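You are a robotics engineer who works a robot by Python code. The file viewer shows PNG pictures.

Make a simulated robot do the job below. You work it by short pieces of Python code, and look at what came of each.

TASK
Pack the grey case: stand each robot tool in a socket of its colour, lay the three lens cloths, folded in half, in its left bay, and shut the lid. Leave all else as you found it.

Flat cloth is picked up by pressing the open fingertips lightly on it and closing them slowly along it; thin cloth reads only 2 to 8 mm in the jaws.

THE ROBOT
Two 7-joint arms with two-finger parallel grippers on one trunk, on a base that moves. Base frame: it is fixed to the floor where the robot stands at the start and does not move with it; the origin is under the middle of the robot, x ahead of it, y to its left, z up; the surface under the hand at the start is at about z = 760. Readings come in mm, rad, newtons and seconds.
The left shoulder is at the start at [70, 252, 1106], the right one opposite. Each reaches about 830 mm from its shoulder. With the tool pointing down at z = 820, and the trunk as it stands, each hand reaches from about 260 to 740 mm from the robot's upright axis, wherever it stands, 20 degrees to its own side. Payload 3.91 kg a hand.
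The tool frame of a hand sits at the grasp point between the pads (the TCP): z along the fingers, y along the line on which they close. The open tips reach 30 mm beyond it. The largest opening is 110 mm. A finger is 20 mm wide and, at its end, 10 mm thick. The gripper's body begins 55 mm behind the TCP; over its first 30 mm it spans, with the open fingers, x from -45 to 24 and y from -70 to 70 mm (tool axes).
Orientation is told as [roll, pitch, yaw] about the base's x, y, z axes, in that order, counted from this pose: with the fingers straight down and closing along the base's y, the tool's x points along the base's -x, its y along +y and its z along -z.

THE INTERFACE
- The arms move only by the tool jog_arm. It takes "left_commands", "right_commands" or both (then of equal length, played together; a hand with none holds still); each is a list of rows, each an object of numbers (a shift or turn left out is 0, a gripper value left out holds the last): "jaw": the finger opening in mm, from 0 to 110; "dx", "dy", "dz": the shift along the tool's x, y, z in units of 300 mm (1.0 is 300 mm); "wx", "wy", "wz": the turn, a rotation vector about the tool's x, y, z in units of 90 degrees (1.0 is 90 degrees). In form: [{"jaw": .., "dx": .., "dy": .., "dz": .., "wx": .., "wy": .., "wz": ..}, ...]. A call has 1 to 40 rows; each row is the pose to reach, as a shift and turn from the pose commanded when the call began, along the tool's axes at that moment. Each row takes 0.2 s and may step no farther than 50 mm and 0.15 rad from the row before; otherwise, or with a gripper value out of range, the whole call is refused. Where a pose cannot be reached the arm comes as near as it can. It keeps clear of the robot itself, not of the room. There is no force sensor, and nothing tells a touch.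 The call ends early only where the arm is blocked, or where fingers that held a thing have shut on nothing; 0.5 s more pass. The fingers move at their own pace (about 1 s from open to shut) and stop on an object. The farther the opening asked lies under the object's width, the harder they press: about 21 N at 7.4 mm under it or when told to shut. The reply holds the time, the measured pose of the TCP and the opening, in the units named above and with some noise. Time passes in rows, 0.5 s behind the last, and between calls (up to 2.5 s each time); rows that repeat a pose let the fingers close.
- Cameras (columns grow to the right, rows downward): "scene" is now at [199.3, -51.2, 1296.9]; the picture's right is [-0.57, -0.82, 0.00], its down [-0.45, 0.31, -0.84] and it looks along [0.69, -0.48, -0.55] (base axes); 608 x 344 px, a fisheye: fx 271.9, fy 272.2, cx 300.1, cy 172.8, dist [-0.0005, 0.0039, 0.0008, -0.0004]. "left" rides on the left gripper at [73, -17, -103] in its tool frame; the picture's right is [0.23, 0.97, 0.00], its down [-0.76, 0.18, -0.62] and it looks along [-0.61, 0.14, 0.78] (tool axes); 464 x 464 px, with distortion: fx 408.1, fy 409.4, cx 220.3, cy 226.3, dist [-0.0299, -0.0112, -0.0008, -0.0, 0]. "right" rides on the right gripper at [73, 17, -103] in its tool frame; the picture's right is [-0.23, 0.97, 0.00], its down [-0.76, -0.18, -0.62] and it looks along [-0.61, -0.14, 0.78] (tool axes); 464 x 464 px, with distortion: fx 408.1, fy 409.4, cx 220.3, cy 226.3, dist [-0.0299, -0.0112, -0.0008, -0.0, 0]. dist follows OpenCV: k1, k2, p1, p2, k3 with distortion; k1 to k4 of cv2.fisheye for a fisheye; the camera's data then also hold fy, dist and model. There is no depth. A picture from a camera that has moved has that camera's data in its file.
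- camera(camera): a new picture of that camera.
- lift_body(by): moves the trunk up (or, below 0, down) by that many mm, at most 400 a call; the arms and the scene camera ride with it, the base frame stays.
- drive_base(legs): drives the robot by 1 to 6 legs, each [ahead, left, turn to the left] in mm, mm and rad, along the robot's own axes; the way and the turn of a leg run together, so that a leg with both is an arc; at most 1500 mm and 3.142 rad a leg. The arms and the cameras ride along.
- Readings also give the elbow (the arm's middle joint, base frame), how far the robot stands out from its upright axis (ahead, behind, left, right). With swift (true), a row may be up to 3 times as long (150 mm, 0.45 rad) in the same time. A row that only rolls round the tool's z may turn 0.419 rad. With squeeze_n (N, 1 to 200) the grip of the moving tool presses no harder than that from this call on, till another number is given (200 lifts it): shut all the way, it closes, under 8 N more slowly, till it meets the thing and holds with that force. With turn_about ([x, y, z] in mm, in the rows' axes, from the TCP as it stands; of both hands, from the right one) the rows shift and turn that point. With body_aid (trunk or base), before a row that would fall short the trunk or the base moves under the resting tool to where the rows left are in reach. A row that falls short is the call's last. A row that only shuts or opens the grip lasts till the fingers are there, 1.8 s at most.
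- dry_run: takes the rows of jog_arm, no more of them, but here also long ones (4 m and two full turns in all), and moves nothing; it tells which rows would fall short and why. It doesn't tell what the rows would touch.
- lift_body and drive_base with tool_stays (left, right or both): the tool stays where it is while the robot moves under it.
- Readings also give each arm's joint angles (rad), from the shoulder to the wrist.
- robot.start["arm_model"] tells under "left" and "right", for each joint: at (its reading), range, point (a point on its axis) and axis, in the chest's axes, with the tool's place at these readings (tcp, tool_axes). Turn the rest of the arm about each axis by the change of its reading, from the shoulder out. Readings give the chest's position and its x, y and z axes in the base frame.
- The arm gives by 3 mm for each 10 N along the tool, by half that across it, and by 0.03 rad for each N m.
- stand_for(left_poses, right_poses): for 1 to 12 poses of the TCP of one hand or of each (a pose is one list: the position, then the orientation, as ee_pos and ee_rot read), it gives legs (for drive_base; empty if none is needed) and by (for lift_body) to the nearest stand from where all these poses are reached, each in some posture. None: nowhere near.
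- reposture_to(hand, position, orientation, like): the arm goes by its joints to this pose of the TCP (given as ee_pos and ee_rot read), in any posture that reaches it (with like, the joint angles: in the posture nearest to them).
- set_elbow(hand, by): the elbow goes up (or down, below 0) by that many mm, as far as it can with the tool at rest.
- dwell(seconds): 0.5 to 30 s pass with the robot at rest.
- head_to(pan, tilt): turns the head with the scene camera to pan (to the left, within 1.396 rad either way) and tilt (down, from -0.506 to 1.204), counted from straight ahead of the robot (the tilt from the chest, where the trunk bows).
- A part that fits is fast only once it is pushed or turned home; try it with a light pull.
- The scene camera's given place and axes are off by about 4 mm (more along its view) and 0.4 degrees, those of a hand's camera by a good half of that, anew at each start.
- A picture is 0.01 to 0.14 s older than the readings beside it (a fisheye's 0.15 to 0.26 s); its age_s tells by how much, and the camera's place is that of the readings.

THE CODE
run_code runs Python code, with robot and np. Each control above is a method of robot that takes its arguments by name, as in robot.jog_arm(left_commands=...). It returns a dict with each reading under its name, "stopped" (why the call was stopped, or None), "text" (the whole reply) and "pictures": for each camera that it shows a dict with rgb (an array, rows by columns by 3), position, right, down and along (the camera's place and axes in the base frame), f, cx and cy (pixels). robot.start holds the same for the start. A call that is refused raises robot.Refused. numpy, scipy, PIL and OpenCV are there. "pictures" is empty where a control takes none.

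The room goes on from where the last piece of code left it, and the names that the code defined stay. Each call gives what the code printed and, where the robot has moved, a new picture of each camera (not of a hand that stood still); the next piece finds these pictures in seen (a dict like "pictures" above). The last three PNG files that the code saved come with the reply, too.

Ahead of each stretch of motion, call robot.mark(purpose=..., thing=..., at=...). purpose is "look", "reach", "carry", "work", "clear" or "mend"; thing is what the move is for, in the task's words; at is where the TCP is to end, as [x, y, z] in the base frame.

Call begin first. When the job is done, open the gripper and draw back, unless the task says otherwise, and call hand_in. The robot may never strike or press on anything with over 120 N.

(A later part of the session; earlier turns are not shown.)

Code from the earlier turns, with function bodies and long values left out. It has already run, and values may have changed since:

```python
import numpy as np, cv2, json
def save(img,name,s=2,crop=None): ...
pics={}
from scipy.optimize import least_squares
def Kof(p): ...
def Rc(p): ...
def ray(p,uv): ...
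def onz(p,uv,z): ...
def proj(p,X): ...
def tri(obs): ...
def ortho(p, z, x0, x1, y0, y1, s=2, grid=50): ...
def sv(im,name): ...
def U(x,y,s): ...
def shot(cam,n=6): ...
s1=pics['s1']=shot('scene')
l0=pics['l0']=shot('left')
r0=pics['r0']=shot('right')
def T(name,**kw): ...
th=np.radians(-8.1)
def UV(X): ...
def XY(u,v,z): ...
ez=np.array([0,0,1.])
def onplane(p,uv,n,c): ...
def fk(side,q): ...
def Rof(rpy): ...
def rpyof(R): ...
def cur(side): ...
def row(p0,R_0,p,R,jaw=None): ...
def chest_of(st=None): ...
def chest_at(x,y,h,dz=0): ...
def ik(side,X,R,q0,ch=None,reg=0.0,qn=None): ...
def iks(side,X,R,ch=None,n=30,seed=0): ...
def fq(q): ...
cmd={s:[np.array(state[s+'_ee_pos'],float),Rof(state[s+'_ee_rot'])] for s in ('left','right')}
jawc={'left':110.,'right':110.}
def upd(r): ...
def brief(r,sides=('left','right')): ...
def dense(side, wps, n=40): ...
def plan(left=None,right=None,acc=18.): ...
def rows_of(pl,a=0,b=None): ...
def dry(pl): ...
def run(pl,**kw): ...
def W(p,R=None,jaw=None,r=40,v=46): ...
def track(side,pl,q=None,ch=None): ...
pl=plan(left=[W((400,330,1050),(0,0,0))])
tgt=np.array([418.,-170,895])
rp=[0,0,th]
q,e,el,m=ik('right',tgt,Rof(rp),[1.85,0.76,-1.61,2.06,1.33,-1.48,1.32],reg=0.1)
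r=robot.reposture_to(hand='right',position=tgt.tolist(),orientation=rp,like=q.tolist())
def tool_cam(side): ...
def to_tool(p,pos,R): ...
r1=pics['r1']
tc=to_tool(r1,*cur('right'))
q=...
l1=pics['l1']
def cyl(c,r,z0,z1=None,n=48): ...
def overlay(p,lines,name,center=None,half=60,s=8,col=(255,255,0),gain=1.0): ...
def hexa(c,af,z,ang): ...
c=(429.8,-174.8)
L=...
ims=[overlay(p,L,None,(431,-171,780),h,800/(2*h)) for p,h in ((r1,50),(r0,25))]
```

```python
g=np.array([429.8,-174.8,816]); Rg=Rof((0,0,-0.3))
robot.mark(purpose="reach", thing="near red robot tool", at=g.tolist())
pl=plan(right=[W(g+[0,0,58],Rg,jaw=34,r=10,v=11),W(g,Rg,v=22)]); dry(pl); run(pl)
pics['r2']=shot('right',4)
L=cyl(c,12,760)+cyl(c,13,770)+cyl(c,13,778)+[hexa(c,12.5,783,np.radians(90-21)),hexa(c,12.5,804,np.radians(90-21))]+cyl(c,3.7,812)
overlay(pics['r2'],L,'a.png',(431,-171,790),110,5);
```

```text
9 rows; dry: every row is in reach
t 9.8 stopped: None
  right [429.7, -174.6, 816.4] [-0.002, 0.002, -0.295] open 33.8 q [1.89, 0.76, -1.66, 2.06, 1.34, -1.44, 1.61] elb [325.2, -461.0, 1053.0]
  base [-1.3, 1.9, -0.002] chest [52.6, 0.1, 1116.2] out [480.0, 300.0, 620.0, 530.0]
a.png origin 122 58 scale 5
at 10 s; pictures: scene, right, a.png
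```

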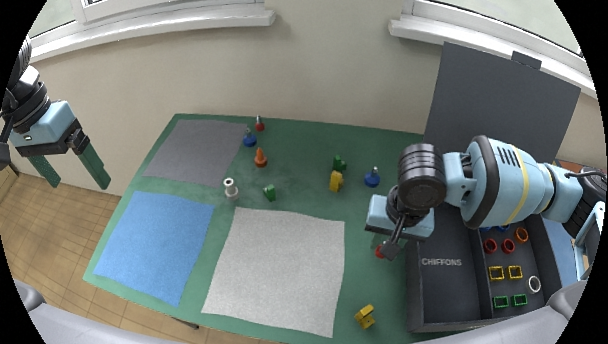

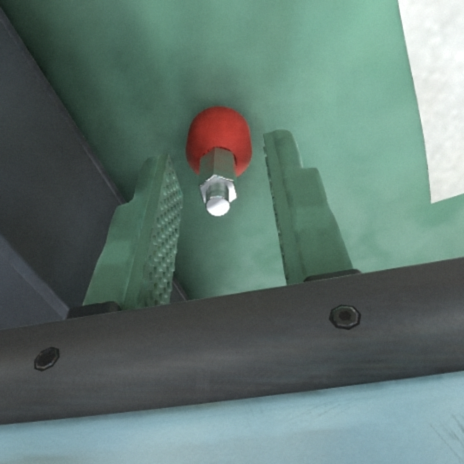

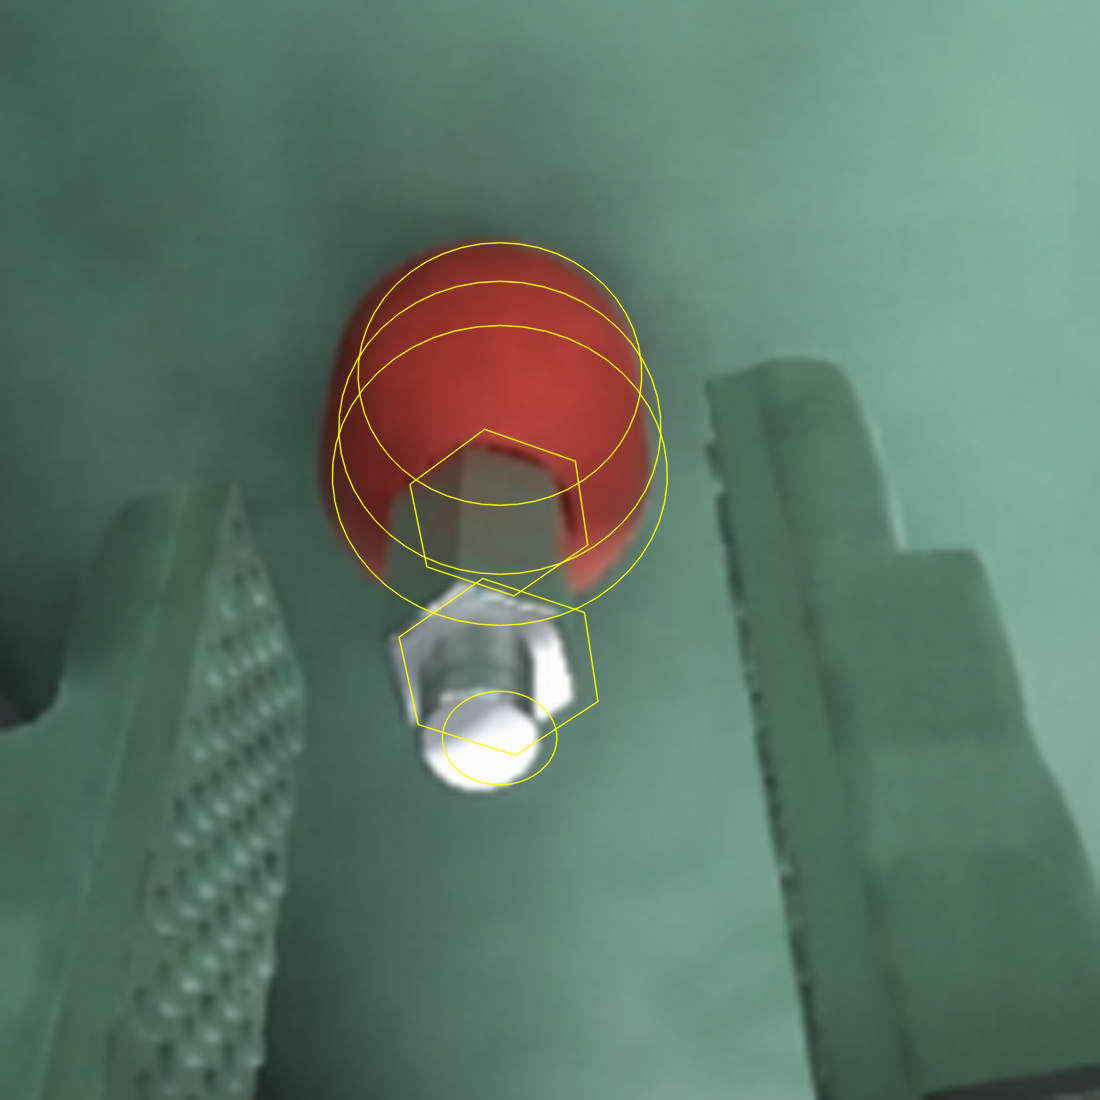

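```python
def grip(side,j,n=1,**kw):
    r=robot.jog_arm(**{side+'_commands':[{'jaw':float(j)}]*n},**kw); upd(r); jawc[side]=j; brief(r,[side]); return r
grip('right',0,squeeze_n=20)
pics['r3']=shot('right',4)
sk=np.array([406,-508,0.])
robot.mark(purpose="carry", thing="red robot tool to a red socket", at=[406,-508,821])
Rp=Rof((0,0,th))
pl=plan(right=[W(g+[0,0,100],Rg,r=35),W(sk+[0,0,912],Rp,r=30),W(sk+[0,0,868],Rp)]); 
if dry(pl): run(pl)
pics['r4']=shot('right',4)
save(pics['r3']['rgb'],'a.png',5,(122,58,342,278)); save(pics['r4']['rgb'],'b.png',3)
```

```text
t 10.3 stopped: None
  right [429.6, -174.6, 816.5] [-0.002, 0.0, -0.304] open 13.0 q [1.89, 0.76, -1.66, 2.06, 1.34, -1.44, 1.62] elb [325.2, -461.0, 1053.0]
  base [-1.3, 1.9, -0.002] chest [52.6, 0.2, 1116.2] out [480.0, 300.0, 620.0, 530.0]
13 rows; dry: every row is in reach
t 13.4 stopped: None
  right [405.9, -508.0, 867.9] [0.002, 0.002, -0.143] open 12.7 q [1.87, 1.54, -1.5, 1.88, 1.52, -1.44, 0.49] elb [110.0, -583.9, 1100.0]
  base [-1.3, 1.9, -0.002] chest [52.5, 0.2, 1116.3] out [450.0, 300.0, 620.0, 640.0]
at 13 s; pictures: scene, right, a.png, b.png
```

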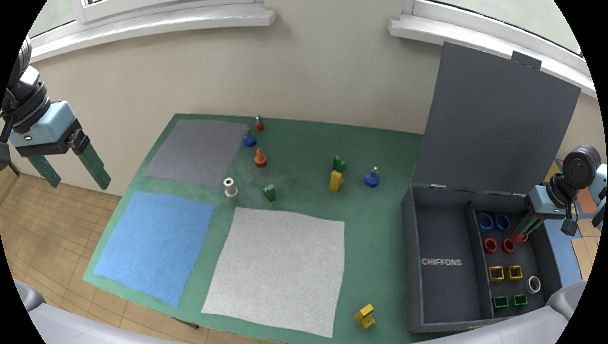

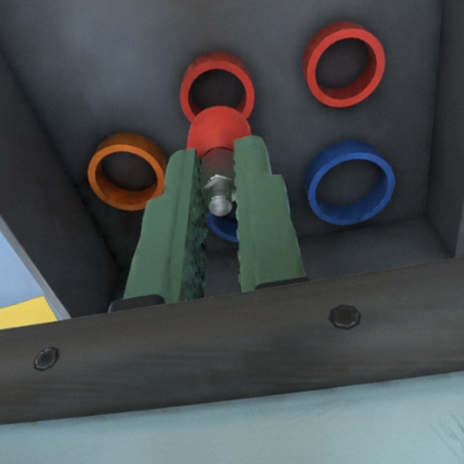

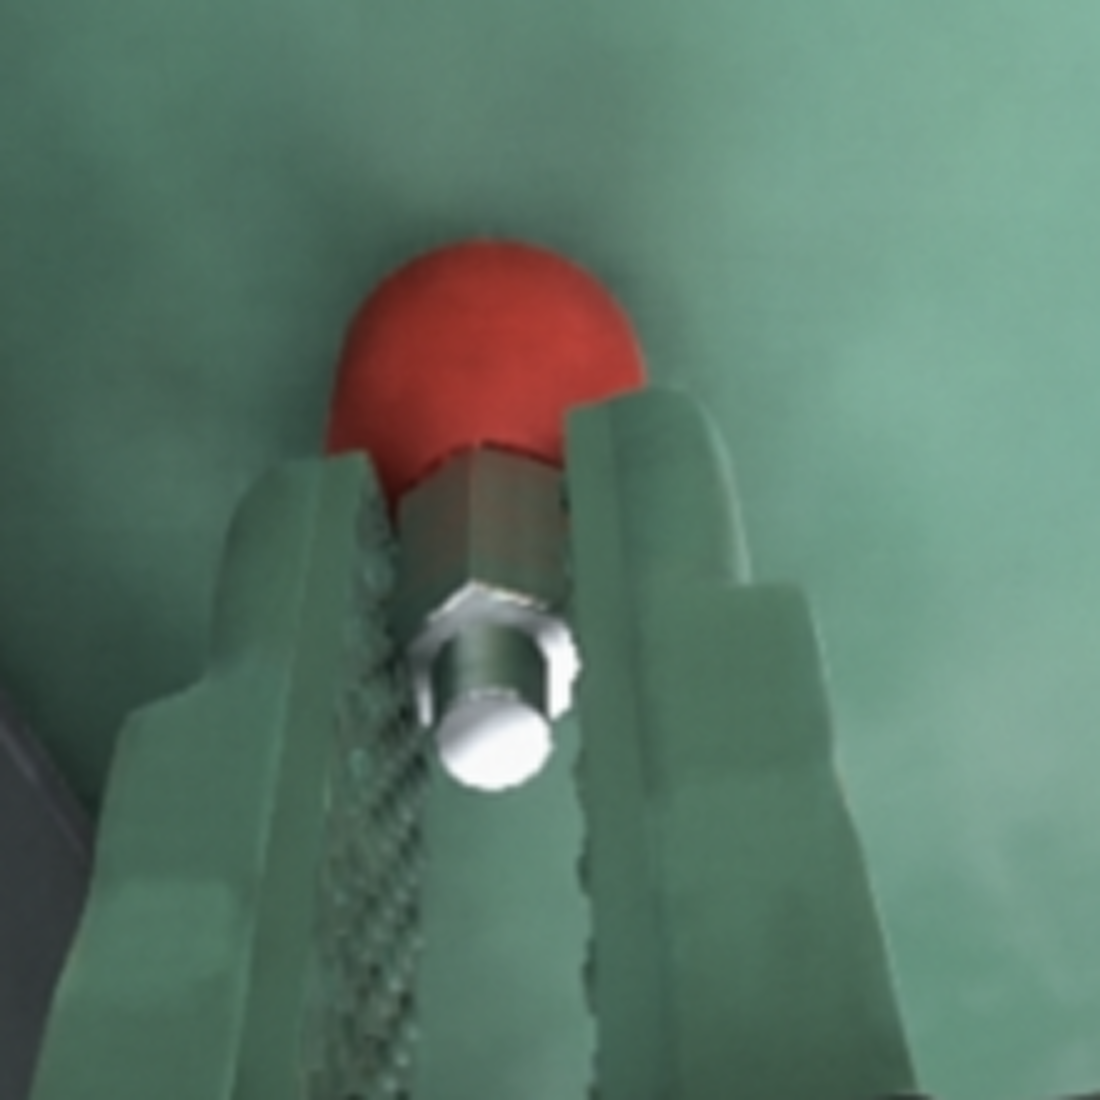

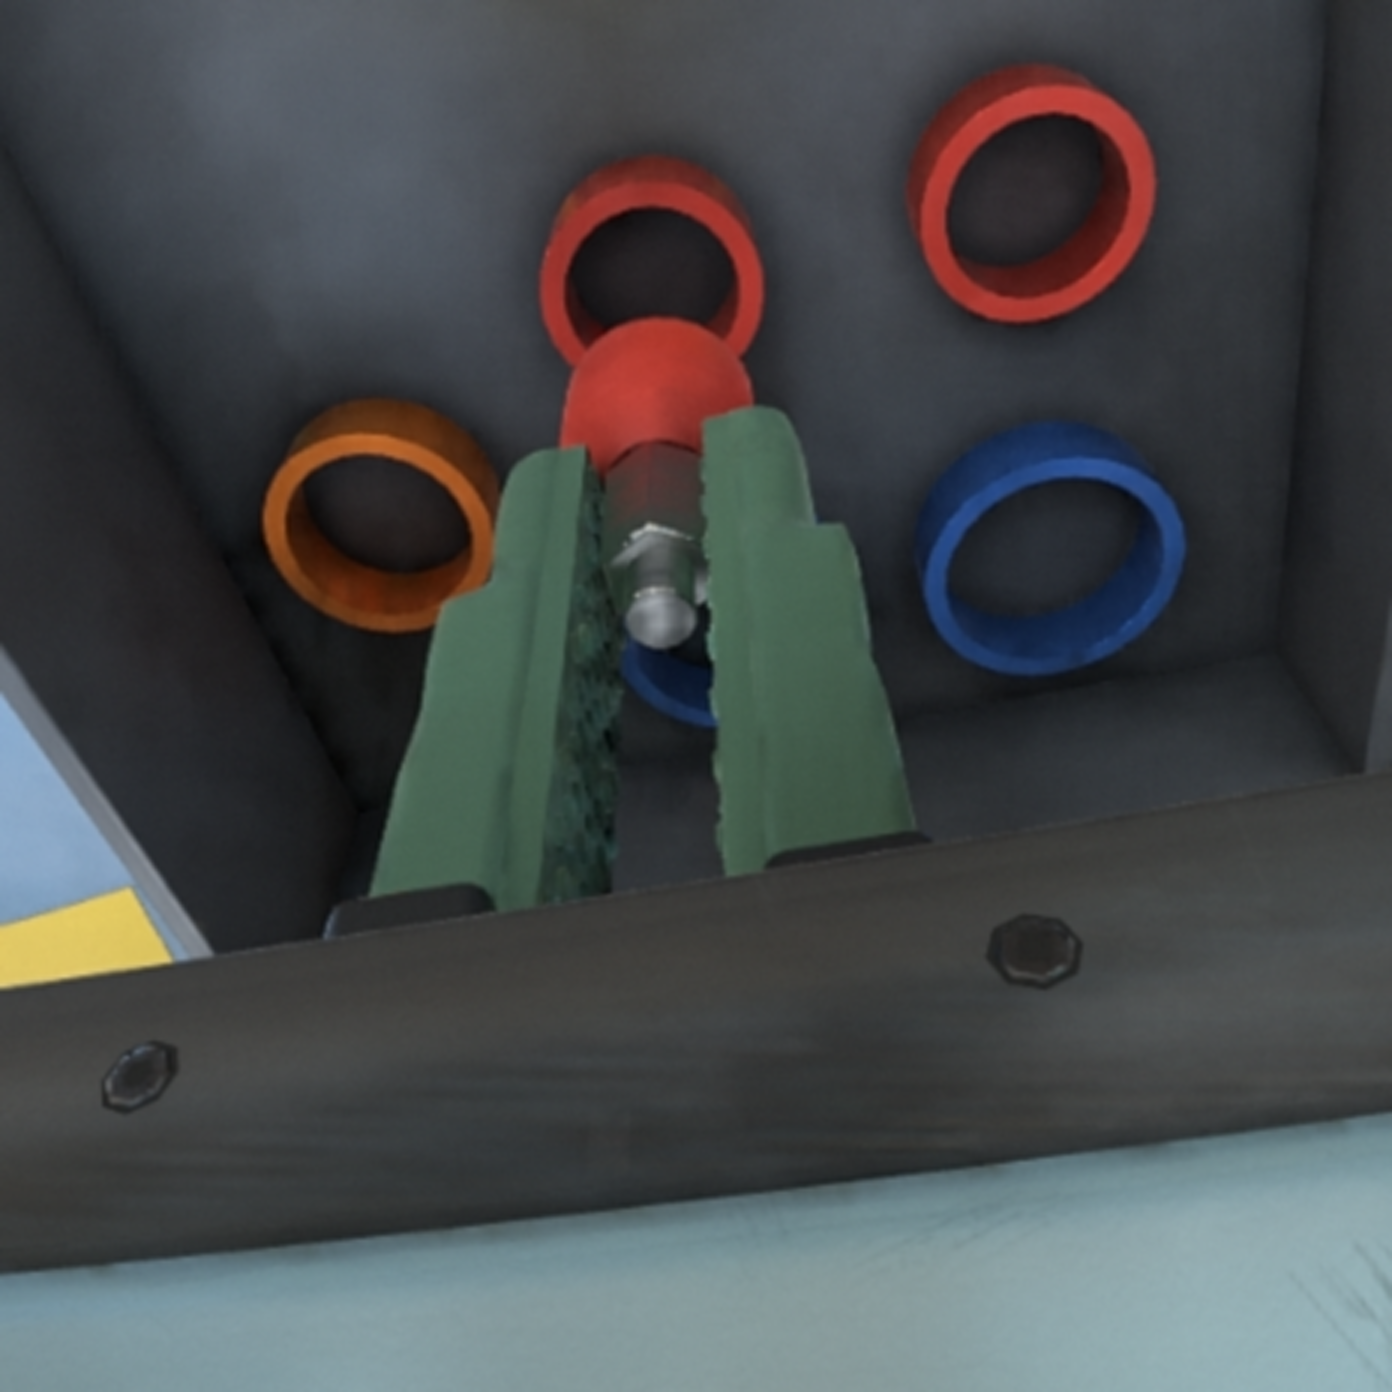

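```python
from scipy.ndimage import map_coordinates, gaussian_filter
def edge_pts(p,uv,nrm,rng,sign=None,chan=None,sig=0.7):
    im=p['rgb'].astype(float)
    t=np.arange(-rng-1,rng+1.01,0.25)
    xy=uv[:,None,:]+t[None,:,None]*nrm[:,None,:]
    if chan is None: ch=[im[...,i] for i in range(3)]
    else: ch=[chan(im)]
    pr=np.stack([map_coordinates(gaussian_filter(c_,sig),[xy[...,1],xy[...,0]],order=3,mode='nearest') for c_ in ch],-1)
    g=np.gradient(pr,0.25,axis=1)
    m=np.linalg.norm(g,axis=-1) if sign is None else np.maximum(g.sum(-1)*np.asarray(sign).reshape(-1,1),0)
    m[:,:4]=0; m[:,-4:]=0
    i=np.clip(m.argmax(1),5,len(t)-6); k=np.arange(len(uv))
    a,b,c_=m[k,i-1],m[k,i],m[k,i+1]
    off=np.clip(0.5*(a-c_)/np.minimum(a-2*b+c_,-1e-6),-1,1)
    d=t[i]+0.25*off
    ok=(b>3)&(b>=a)&(b>=c_)&(uv[:,0]>2)&(uv[:,1]>2)&(uv[:,0]<im.shape[1]-3)&(uv[:,1]<im.shape[0]-3)
    return d,ok,b
def edge_fit(model,x0,rngs=(5,3,2,1.5),prior=None,verbose=True):
    # model(x)-> list of (pic, pts Nx3, tangents Nx3, mask or None, sign, chan)
    x=np.array(x0,float)
    for rg in rngs:
        M=model(x); T_=[]
        for p,X,Tn,mask,sign,chan in M:
            uv=proj(p,X); tg=proj(p,X+0.1*Tn)-uv; tg/=np.linalg.norm(tg,axis=1)[:,None]+1e-12
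            n=np.c_[tg[:,1],-tg[:,0]]
            d,ok,b=edge_pts(p,uv,n,rg,sign,chan)
            if mask is not None:
                ii=np.clip(np.round(uv).astype(int),0,[mask.shape[1]-1,mask.shape[0]-1]); ok&=~mask[ii[:,1],ii[:,0]]
            T_.append((uv+n*d[:,None],n,ok))
        def res(x):
            o=[((proj(m[0],m[1])-t[0])*t[1]).sum(1)[t[2]] for m,t in zip(model(x),T_)]
            if prior is not None: o.append(prior(x))
            return np.concatenate(o)
        s=least_squares(res,x,loss='cauchy',f_scale=0.5); x=s.x
    if verbose: print('n',len(s.fun),'med res',np.median(np.abs(s.fun)).round(2))
    return x
def circ(c,r,z,n=40,a0=0,a1=2*np.pi):
    a=np.linspace(a0,a1,n,endpoint=False)
    return np.stack([c[0]+r*np.cos(a),c[1]+r*np.sin(a),np.full(n,z)],1),np.stack([-np.sin(a),np.cos(a),0*a],1)
def rect(c,lu,lv,z,ang,n=8):
    e1=np.array([np.cos(ang),np.sin(ang),0]); e2=np.array([-np.sin(ang),np.cos(ang),0]); C=np.array([c[0],c[1],z])
    cs=[C+e1*lu/2*a+e2*lv/2*b for a,b in ((1,-1),(1,1),(-1,1),(-1,-1),(1,-1))]
    t=np.linspace(0.15,0.85,n)[:,None]
    return np.vstack([cs[i]*(1-t)+cs[i+1]*t for i in range(4)]),np.vstack([np.tile((cs[i+1]-cs[i])/np.linalg.norm(cs[i+1]-cs[i]),(n,1)) for i in range(4)])
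def rectl(c,lu,lv,z,ang):
    e1=np.array([np.cos(ang),np.sin(ang),0]); e2=np.array([-np.sin(ang),np.cos(ang),0]); C=np.array([c[0],c[1],z])
    return np.array([C+e1*lu/2*a+e2*lv/2*b for a,b in ((1,-1),(1,1),(-1,1),(-1,-1),(1,-1))])
def polymask(polys,s=1):
    m=np.zeros((464,464),np.uint8)
    for q in polys: cv2.fillPoly(m,[np.round(np.array(q)/s).astype(np.int32)],1)
    return m>0
r4=pics['r4']
HM=polymask([[(555,440),(560,350),(610,305),(700,305),(760,360),(765,400),(810,410),(825,510),(860,520),(930,830),(1392,760),(1392,1392),(0,1392),(0,980),(360,890),(430,590),(485,570),(500,445)]],3)
lum=lambda im: im.max(-1)
# per picture: centres on a nominal plane, then triangulate
nom={'redR':((405,-508),14.5),'redL':((413,-448),14.5),'blueL':((479,-457),20),'orange':((428,-570),17.5)}
ZT=778
out={}
for nm,p,mask in (('r4',r4,HM),('r0',r0,None)):
    for k,(c0,ri) in nom.items():
        def model(x):
            a,ta=circ(x[:2],x[2],ZT); b,tb=circ(x[:2],x[3],ZT)
            return [(p,a,ta,mask,-1,lum),(p,b,tb,mask,1,lum)]
        x=edge_fit(model,[*c0,ri,ri+3.3],verbose=False); out[nm,k]=x; print(nm,k,np.round(x,2).tolist())
L=[]
for k in nom: x=out['r4',k]; L+=cyl(x,x[2],ZT)+cyl(x,x[3],ZT)+cyl(x,x[3],764)
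overlay(r4,L,'a.png',(230,150),190,4);
for k in nom: print(k,tri([(p,proj(p,[*out[n,k][:2],ZT])) for n,p in (('r4',r4),('r0',r0))]))
```

```text
r4 redR [403.07, -508.89, 14.13, 18.02]
r4 redL [411.85, -448.01, 14.14, 18.03]
r4 blueL [480.24, -457.75, 20.35, 24.28]
r4 orange [427.23, -572.54, 17.24, 21.18]
r0 redR [405.74, -507.76, 13.63, 18.06]
r0 redL [414.28, -447.67, 13.66, 18.06]
r0 blueL [481.67, -457.21, 19.67, 24.22]
r0 orange [429.74, -570.51, 16.63, 21.13]
a.png origin 40 0 scale 4
redR (array([ 403. , -507.6,  781.5]), [array([2.4, 1.8]), array([-0.9, -0.8])])
redL (array([ 413.1, -447.8,  777.9]), [array([0.9, 2.3]), array([-0.3, -0.9])])
blueL (array([ 483.4, -457.5,  774.4]), [array([-0.2,  0.6]), array([ 0.1, -0.3])])
orange (array([ 418.1, -562.3,  799.8]), [array([1.1, 2.3]), array([-0.3, -1. ])])
at 13 s; pictures: a.png
```

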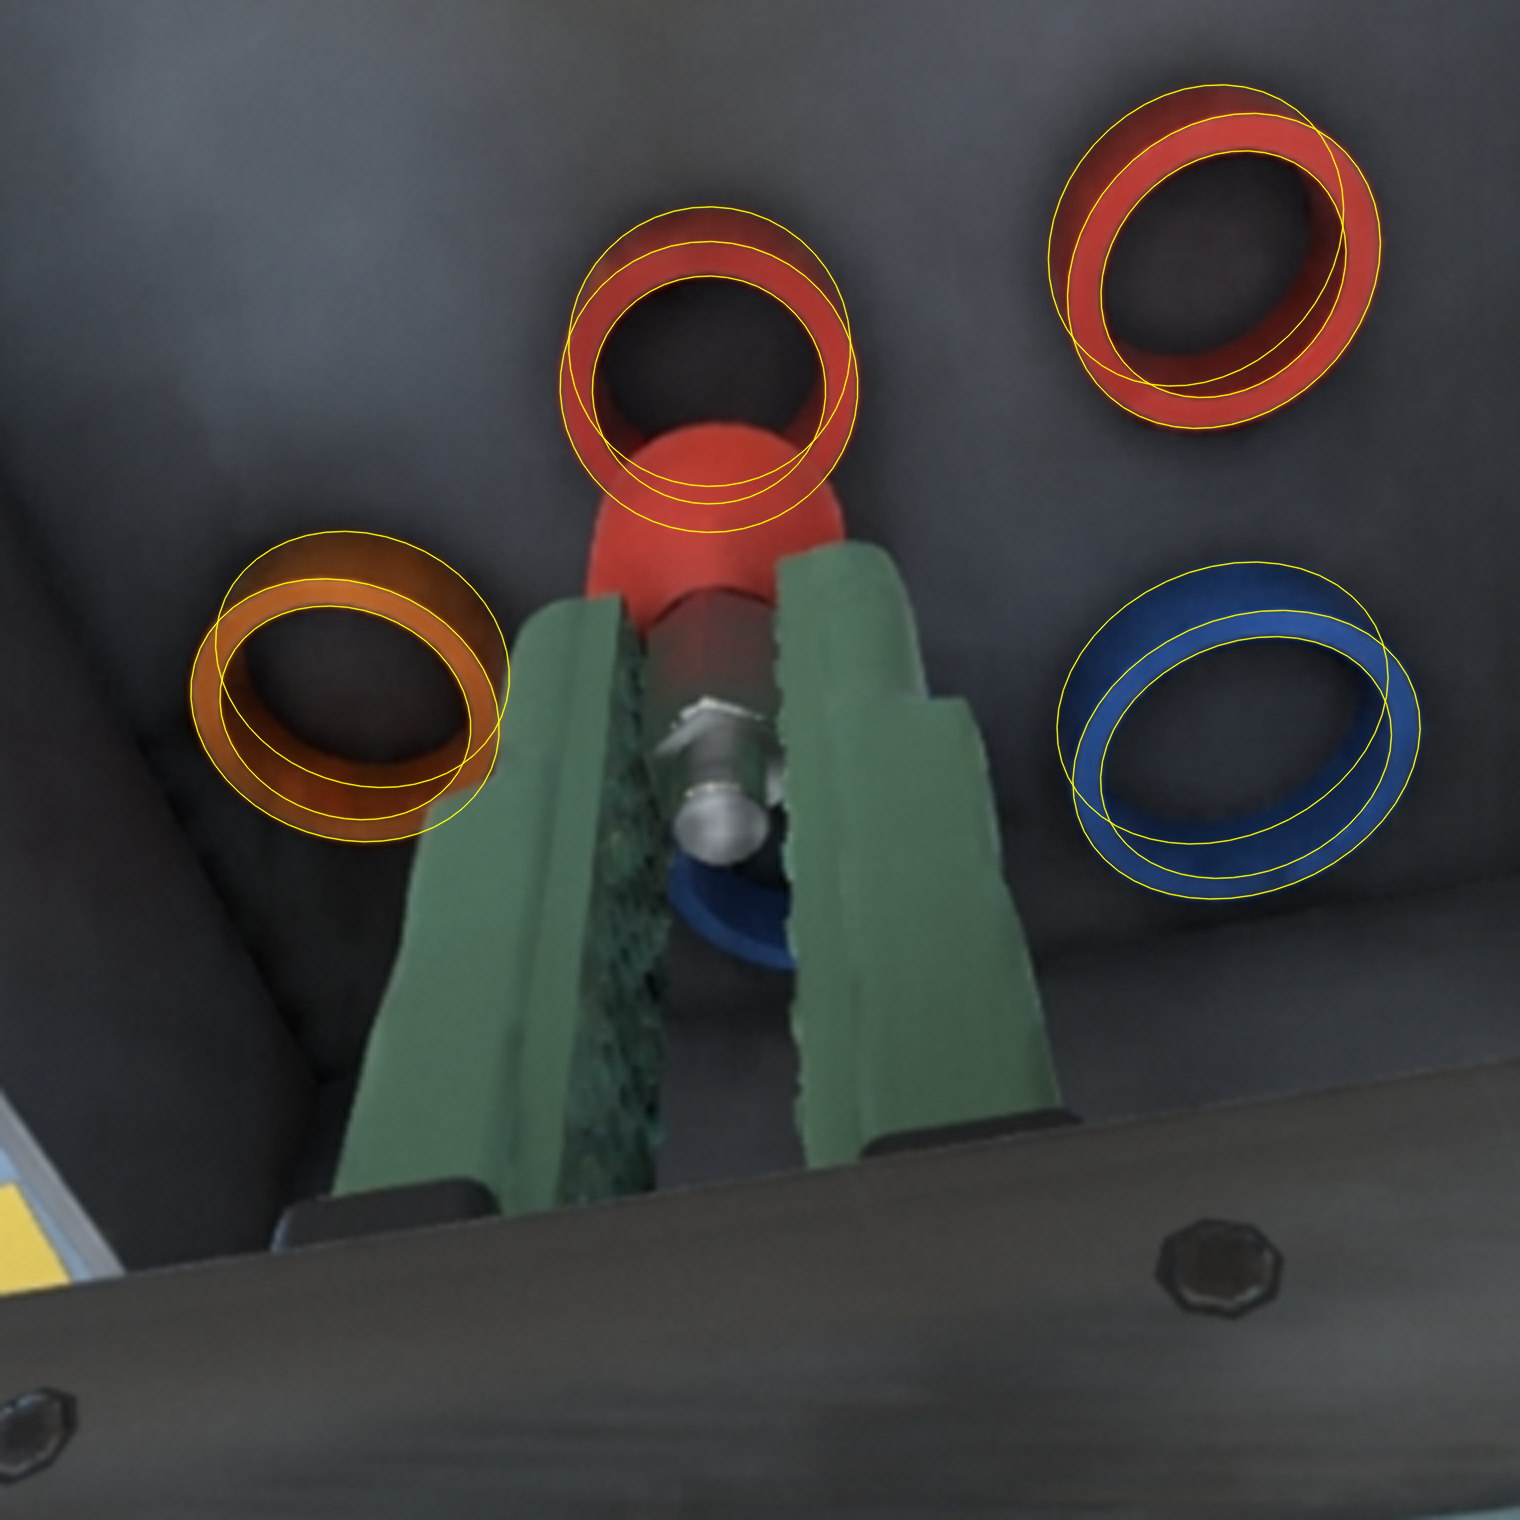

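```python
def contour_sub(p,score,seed,up=6,level=0.0,win=70):
    c0=np.round(seed).astype(int); x0=max(0,c0[0]-win); y0=max(0,c0[1]-win)
    S=score(p['rgb'].astype(np.float32))[y0:c0[1]+win,x0:c0[0]+win]
    S=cv2.resize(S,None,fx=up,fy=up,interpolation=cv2.INTER_CUBIC)
    m=(S>level).astype(np.uint8)
    cs,_=cv2.findContours(m,cv2.RETR_EXTERNAL,cv2.CHAIN_APPROX_NONE)
    sd=((seed-[x0,y0])+.5)*up
    c_=max(cs,key=lambda c_:cv2.pointPolygonTest(c_,(float(sd[0]),float(sd[1])),True)+np.sqrt(cv2.contourArea(c_))*0.3)
    return (c_[:,0,:]+.5)/up-.5+[x0,y0]
redS=lambda im:(im[...,0]-im[...,1])-0.0
r1,r2,r3=pics['r1'],pics['r2'],pics['r3']
def redmid(im):
    return (im[...,0]-im[...,1])-25
cons={k:contour_sub(pics[k],redmid,proj(pics[k],[424,-174,772])) for k in ('r1','r2','r3')}
def supp(pts,angs): return (pts@np.stack([np.cos(angs),np.sin(angs)])).max(0)
A_=np.radians(np.arange(150,391,10))
kn=np.array([0,3,8,14,19,23.])
def body(c,z0,rs): return np.vstack([circ(c,r_,z0+z,72)[0] for r_,z in zip(rs,kn)])
for z0 in (756,760,763,766,770):
    def res(x):
        rs=x[4:]
        return np.concatenate([supp(proj(r1,body(x[0:2],z0,rs)),A_)-supp(cons['r1'],A_),supp(proj(r2,body(x[2:4],z0,rs)),A_)-supp(cons['r2'],A_),0.05*np.diff(rs,2)])
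    s=least_squares(res,[430,-175,430,-175,12,12.5,13,13,12,9.]); print(z0,np.round(s.x,2).tolist(),round(s.cost,3))
print('cloth corner r1,r2',tri([(r1,U(903,419,2.5)),(r2,(430.5,203.5))]))
print('top',tri([(r1,U(547.5,330,2.5)),(r2,(122+(481+.5)/5-.5,58+(744+.5)/5-.5))]))
save(r2['rgb'],'a.png',10,(400,170,464,230)); save(r1['rgb'],'b.png',10,(330,140,394,200))
```

```text
756 [432.08, -175.43, 431.57, -176.98, 13.07, 13.29, 13.41, 13.34, 12.32, 11.0] 0.846
760 [430.63, -174.85, 429.94, -176.02, 12.8, 13.01, 13.1, 13.03, 11.91, 10.63] 1.506
763 [429.54, -174.42, 428.72, -175.3, 12.6, 12.81, 12.87, 12.79, 11.6, 10.31] 2.319
766 [428.5, -174.01, 427.57, -174.62, 12.45, 12.61, 12.67, 12.57, 11.02, 9.44] 2.886
770 [427.04, -173.43, 425.94, -173.65, 12.17, 12.35, 12.47, 12.21, 10.58, 8.79] 4.579
cloth corner r1,r2 (array([ 511.3, -105. ,  759.9]), [array([-0.7,  0.3]), array([ 1. , -0.5])])
top (array([ 427.6, -174.4,  815.7]), [array([-0.7, -0.4]), array([1.1, 0.4])])
at 13 s; pictures: a.png, b.png
```

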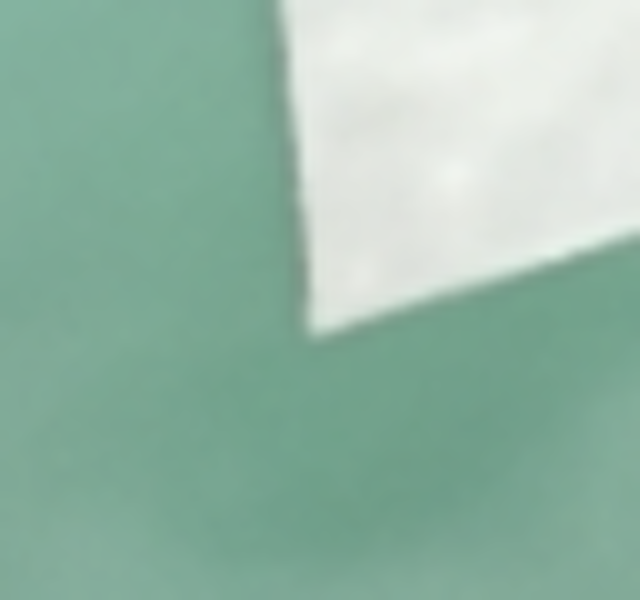

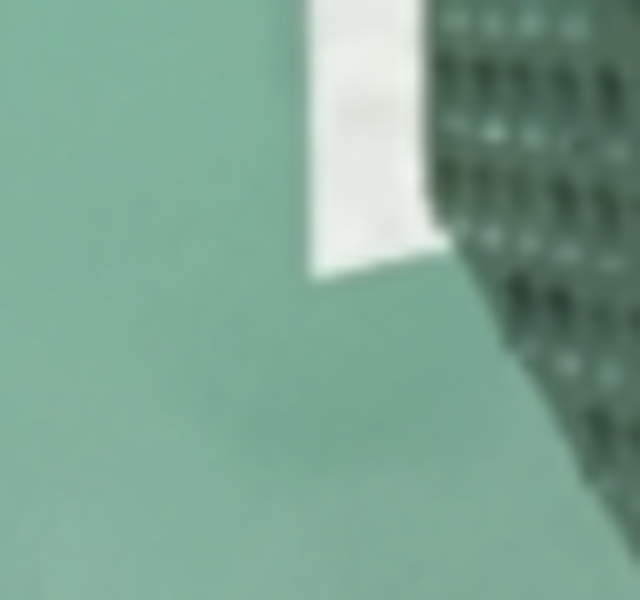

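```python
def xfer(pa,pb,X):
    # a point fixed to the camera: world coords at picture pa -> world coords at picture pb
    return ((np.array(X,float)-pa['position'])@Rc(pa))@Rc(pb).T+pb['position']
A2=np.radians(np.arange(190,351,10))
rs=[12.8,13,13,13,11.9,10.6]
cn=cons['r3']; cn=cn[cn[:,1]<128]
s=least_squares(lambda x:supp(proj(r3,body(x,760.5,rs)),A2[2:-2])-supp(cn,A2[2:-2]),[430,-175]); print(s.x,np.round(s.fun,2).tolist())
tb=np.r_[s.x,760.5]
tb4=xfer(r3,r4,tb); print('tool base now',tb4,'tcp',cur('right')[0])
for z in (778,781,782.5): print(z,onz(r4,proj(r4,[*out['r4','redR'][:2],778]),z))
ps=[robot.camera(camera='right')['pictures']['right'] for i in range(4)]
for p in ps: print(p['position'],np.round(p['along'],4).tolist())
L=[xfer(r3,r4,l) for l in cyl(tb,13,760.5)+cyl(tb,13,775)]
overlay(r4,L,'a.png',(220,130),60,9);
```

```text
[ 429.7 -175.6] [0.17, -0.01, -0.14, 0.05, -0.04, -0.08, 0.01, 0.01, -0.01, 0.06, -0.0, 0.11, -0.08]
tool base now [ 406.2 -508.5  812. ] tcp [ 405.9 -508.   867.9]
778 [ 403.1 -508.9  778. ]
781 [ 402.  -508.5  781. ]
782.5 [ 401.5 -508.2  782.5]
[ 334.3 -480.6  971. ] [0.5803, -0.2247, -0.7828]
[ 334.3 -480.6  971. ] [0.5803, -0.2247, -0.7828]
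[ 334.3 -480.6  971. ] [0.5803, -0.2247, -0.7828]
[ 334.3 -480.6  971. ] [0.5803, -0.2247, -0.7828]
a.png origin 160 70 scale 9
at 13 s; pictures: a.png
```

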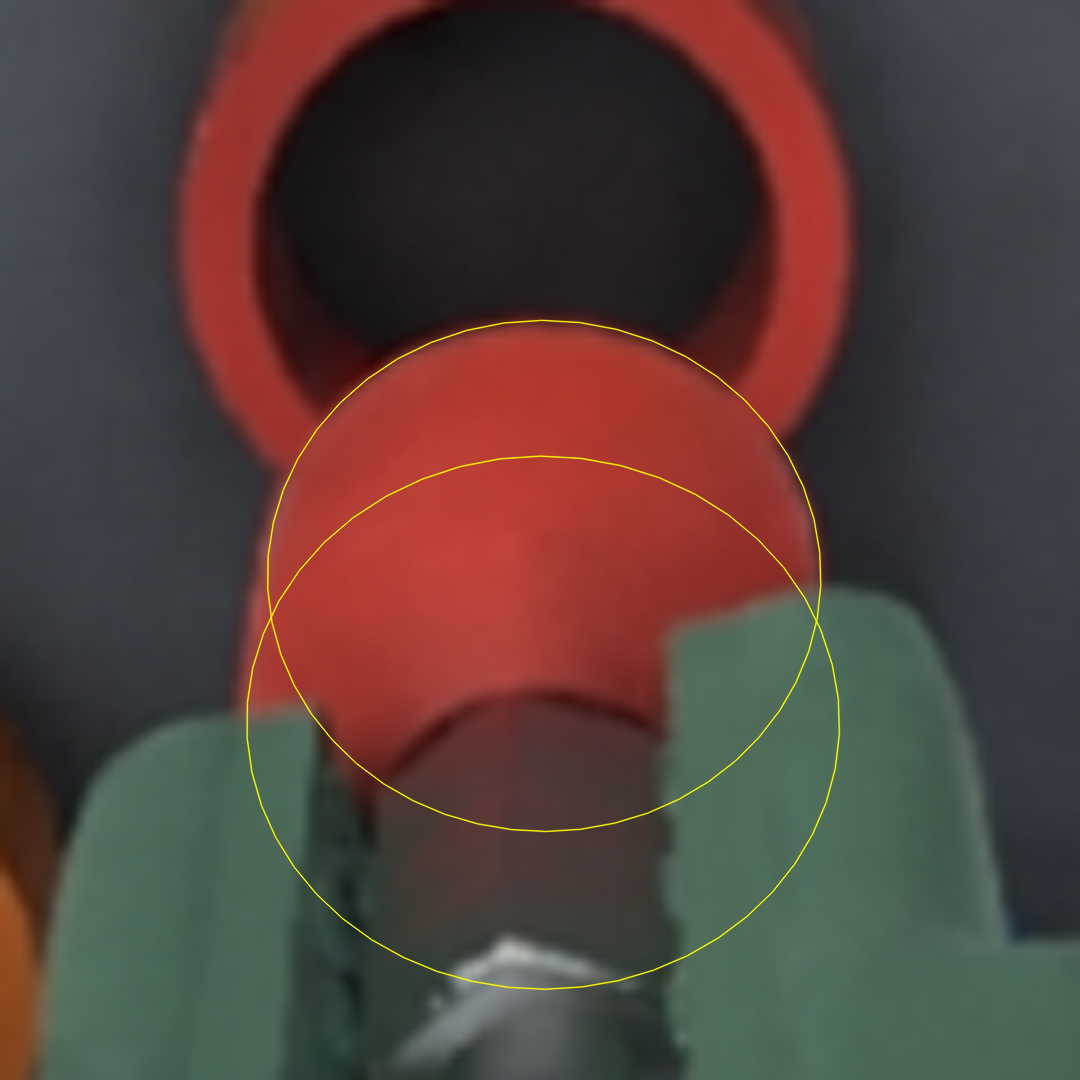

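```python
pc=cmd['right'][0]+[-4.1,0.1,0]
pl=plan(right=[W([pc[0],pc[1],868-26],v=14)]); run(pl)
r5=pics['r5']=shot('right',3)
tb5=xfer(r3,r5,tb); print('tool',tb5)
def model(x):
    o=[]
    for i,(rm,mk) in enumerate(((15.9,None),)):
        a,ta=circ(x[:2],14.0,x[2]); b,tb_=circ(x[:2],17.8,x[2]); o+=[(r5,a,ta,HM,-1,lum),(r5,b,tb_,HM,1,lum)]
    return o
for k,(c0,ri) in nom.items():
    if k=='orange': pass
    def model(x):
        a,ta=circ(x[:2],x[2],781); b,tb_=circ(x[:2],x[3],781)
        return [(r5,a,ta,HM,-1,lum),(r5,b,tb_,HM,1,lum)]
    x0=out['r4',k].copy(); x0[:2]=onz(r4,proj(r4,[*x0[:2],778]),781)[:2]; x0[2:]*=190/193
    x=edge_fit(model,x0,verbose=False); out['r5',k]=x; print(k,np.round(x0,2).tolist(),np.round(x,2).tolist())
L=[(l,(0,255,255)) for l in cyl(tb5,13,781)]
for k in nom: x=out['r5',k]; L+=cyl(x,x[2],781)+cyl(x,x[3],781)
overlay(r5,L,'a.png',(230,150),190,4);
```

```text
t 14.4 stopped: None
  right [401.4, -508.5, 841.8] [0.002, 0.002, -0.143] open 12.7 q [1.82, 1.54, -1.52, 1.88, 1.5, -1.36, 0.49] elb [108.9, -583.9, 1097.0]
  base [-1.3, 1.9, -0.002] chest [52.7, 0.2, 1116.3] out [450.0, 300.0, 620.0, 640.0]
tool [ 401.6 -508.9  786. ]
redR [402.01, -508.45, 13.91, 17.74] [401.71, -508.6, 13.92, 17.72]
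redL [410.64, -448.52, 13.92, 17.75] [410.35, -448.65, 13.94, 17.75]
blueL [477.98, -458.1, 20.03, 23.9] [477.82, -458.22, 20.08, 23.93]
orange [425.79, -571.11, 16.97, 20.85] [425.58, -571.22, 17.03, 20.89]
a.png origin 40 0 scale 4
at 14 s; pictures: scene, right, a.png
```

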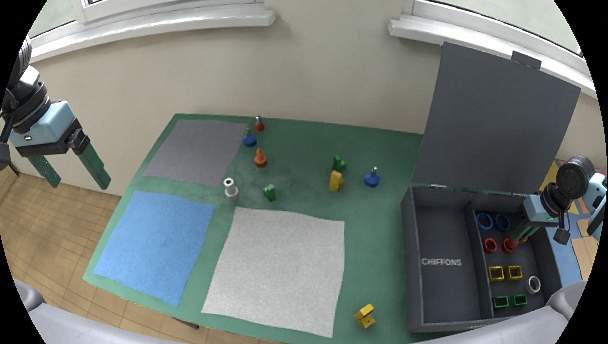

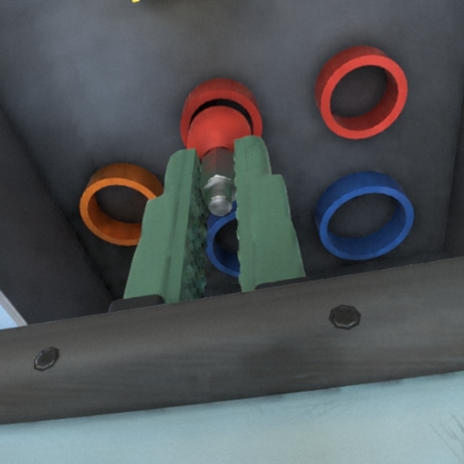

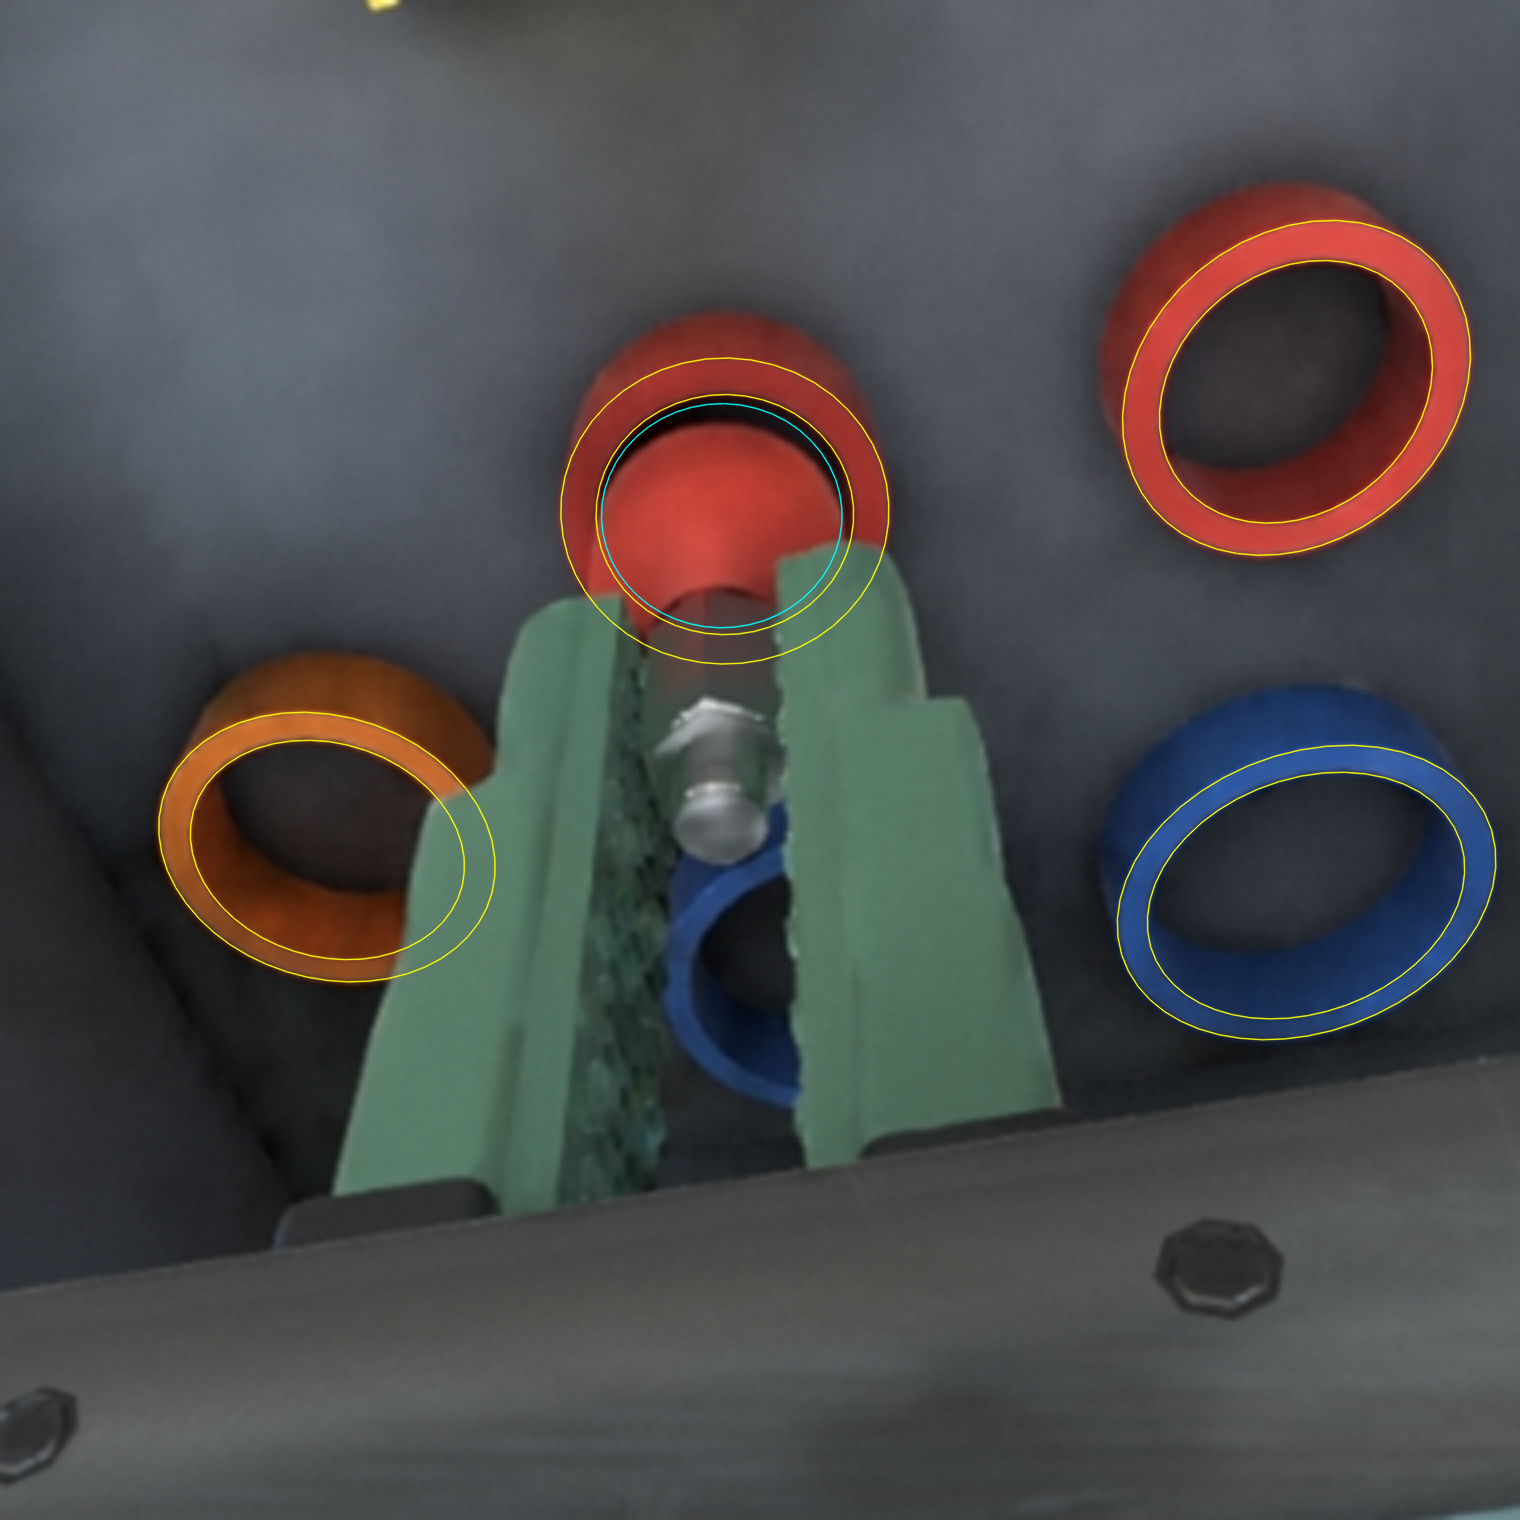

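```python
pc=cmd['right'][0]+[0.1,0.3,-19.5]
pl=plan(right=[W(pc,v=7)]); run(pl)
r6=pics['r6']=shot('right',3)
tb6=xfer(r3,r6,tb); print('tool',tb6)
for k,(c0,ri) in nom.items():
    def model(x):
        a,ta=circ(x[:2],x[2],781); b,tb_=circ(x[:2],x[3],781)
        return [(r6,a,ta,HM,-1,lum),(r6,b,tb_,HM,1,lum)]
    x=edge_fit(model,out['r5',k],verbose=False); out['r6',k]=x; print(k,np.round(x,2).tolist())
overlay(r6,[],'a.png',(220,150),90,6);
```

```text
t 15.4 stopped: None
  right [402.4, -507.2, 824.5] [0.0, 0.0, -0.143] open 12.7 q [1.78, 1.52, -1.54, 1.87, 1.48, -1.32, 0.5] elb [113.9, -582.8, 1093.9]
  base [-1.3, 1.9, -0.002] chest [52.2, 0.5, 1116.4] out [450.0, 300.0, 620.0, 640.0]
tool [ 402.6 -507.9  768.5]
redR [402.07, -508.68, 13.92, 17.82]
redL [410.77, -448.63, 13.99, 17.79]
blueL [478.33, -458.2, 20.1, 23.92]
orange [426.07, -571.51, 17.08, 20.96]
a.png origin 130 60 scale 6
at 15 s; pictures: scene, right, a.png
```

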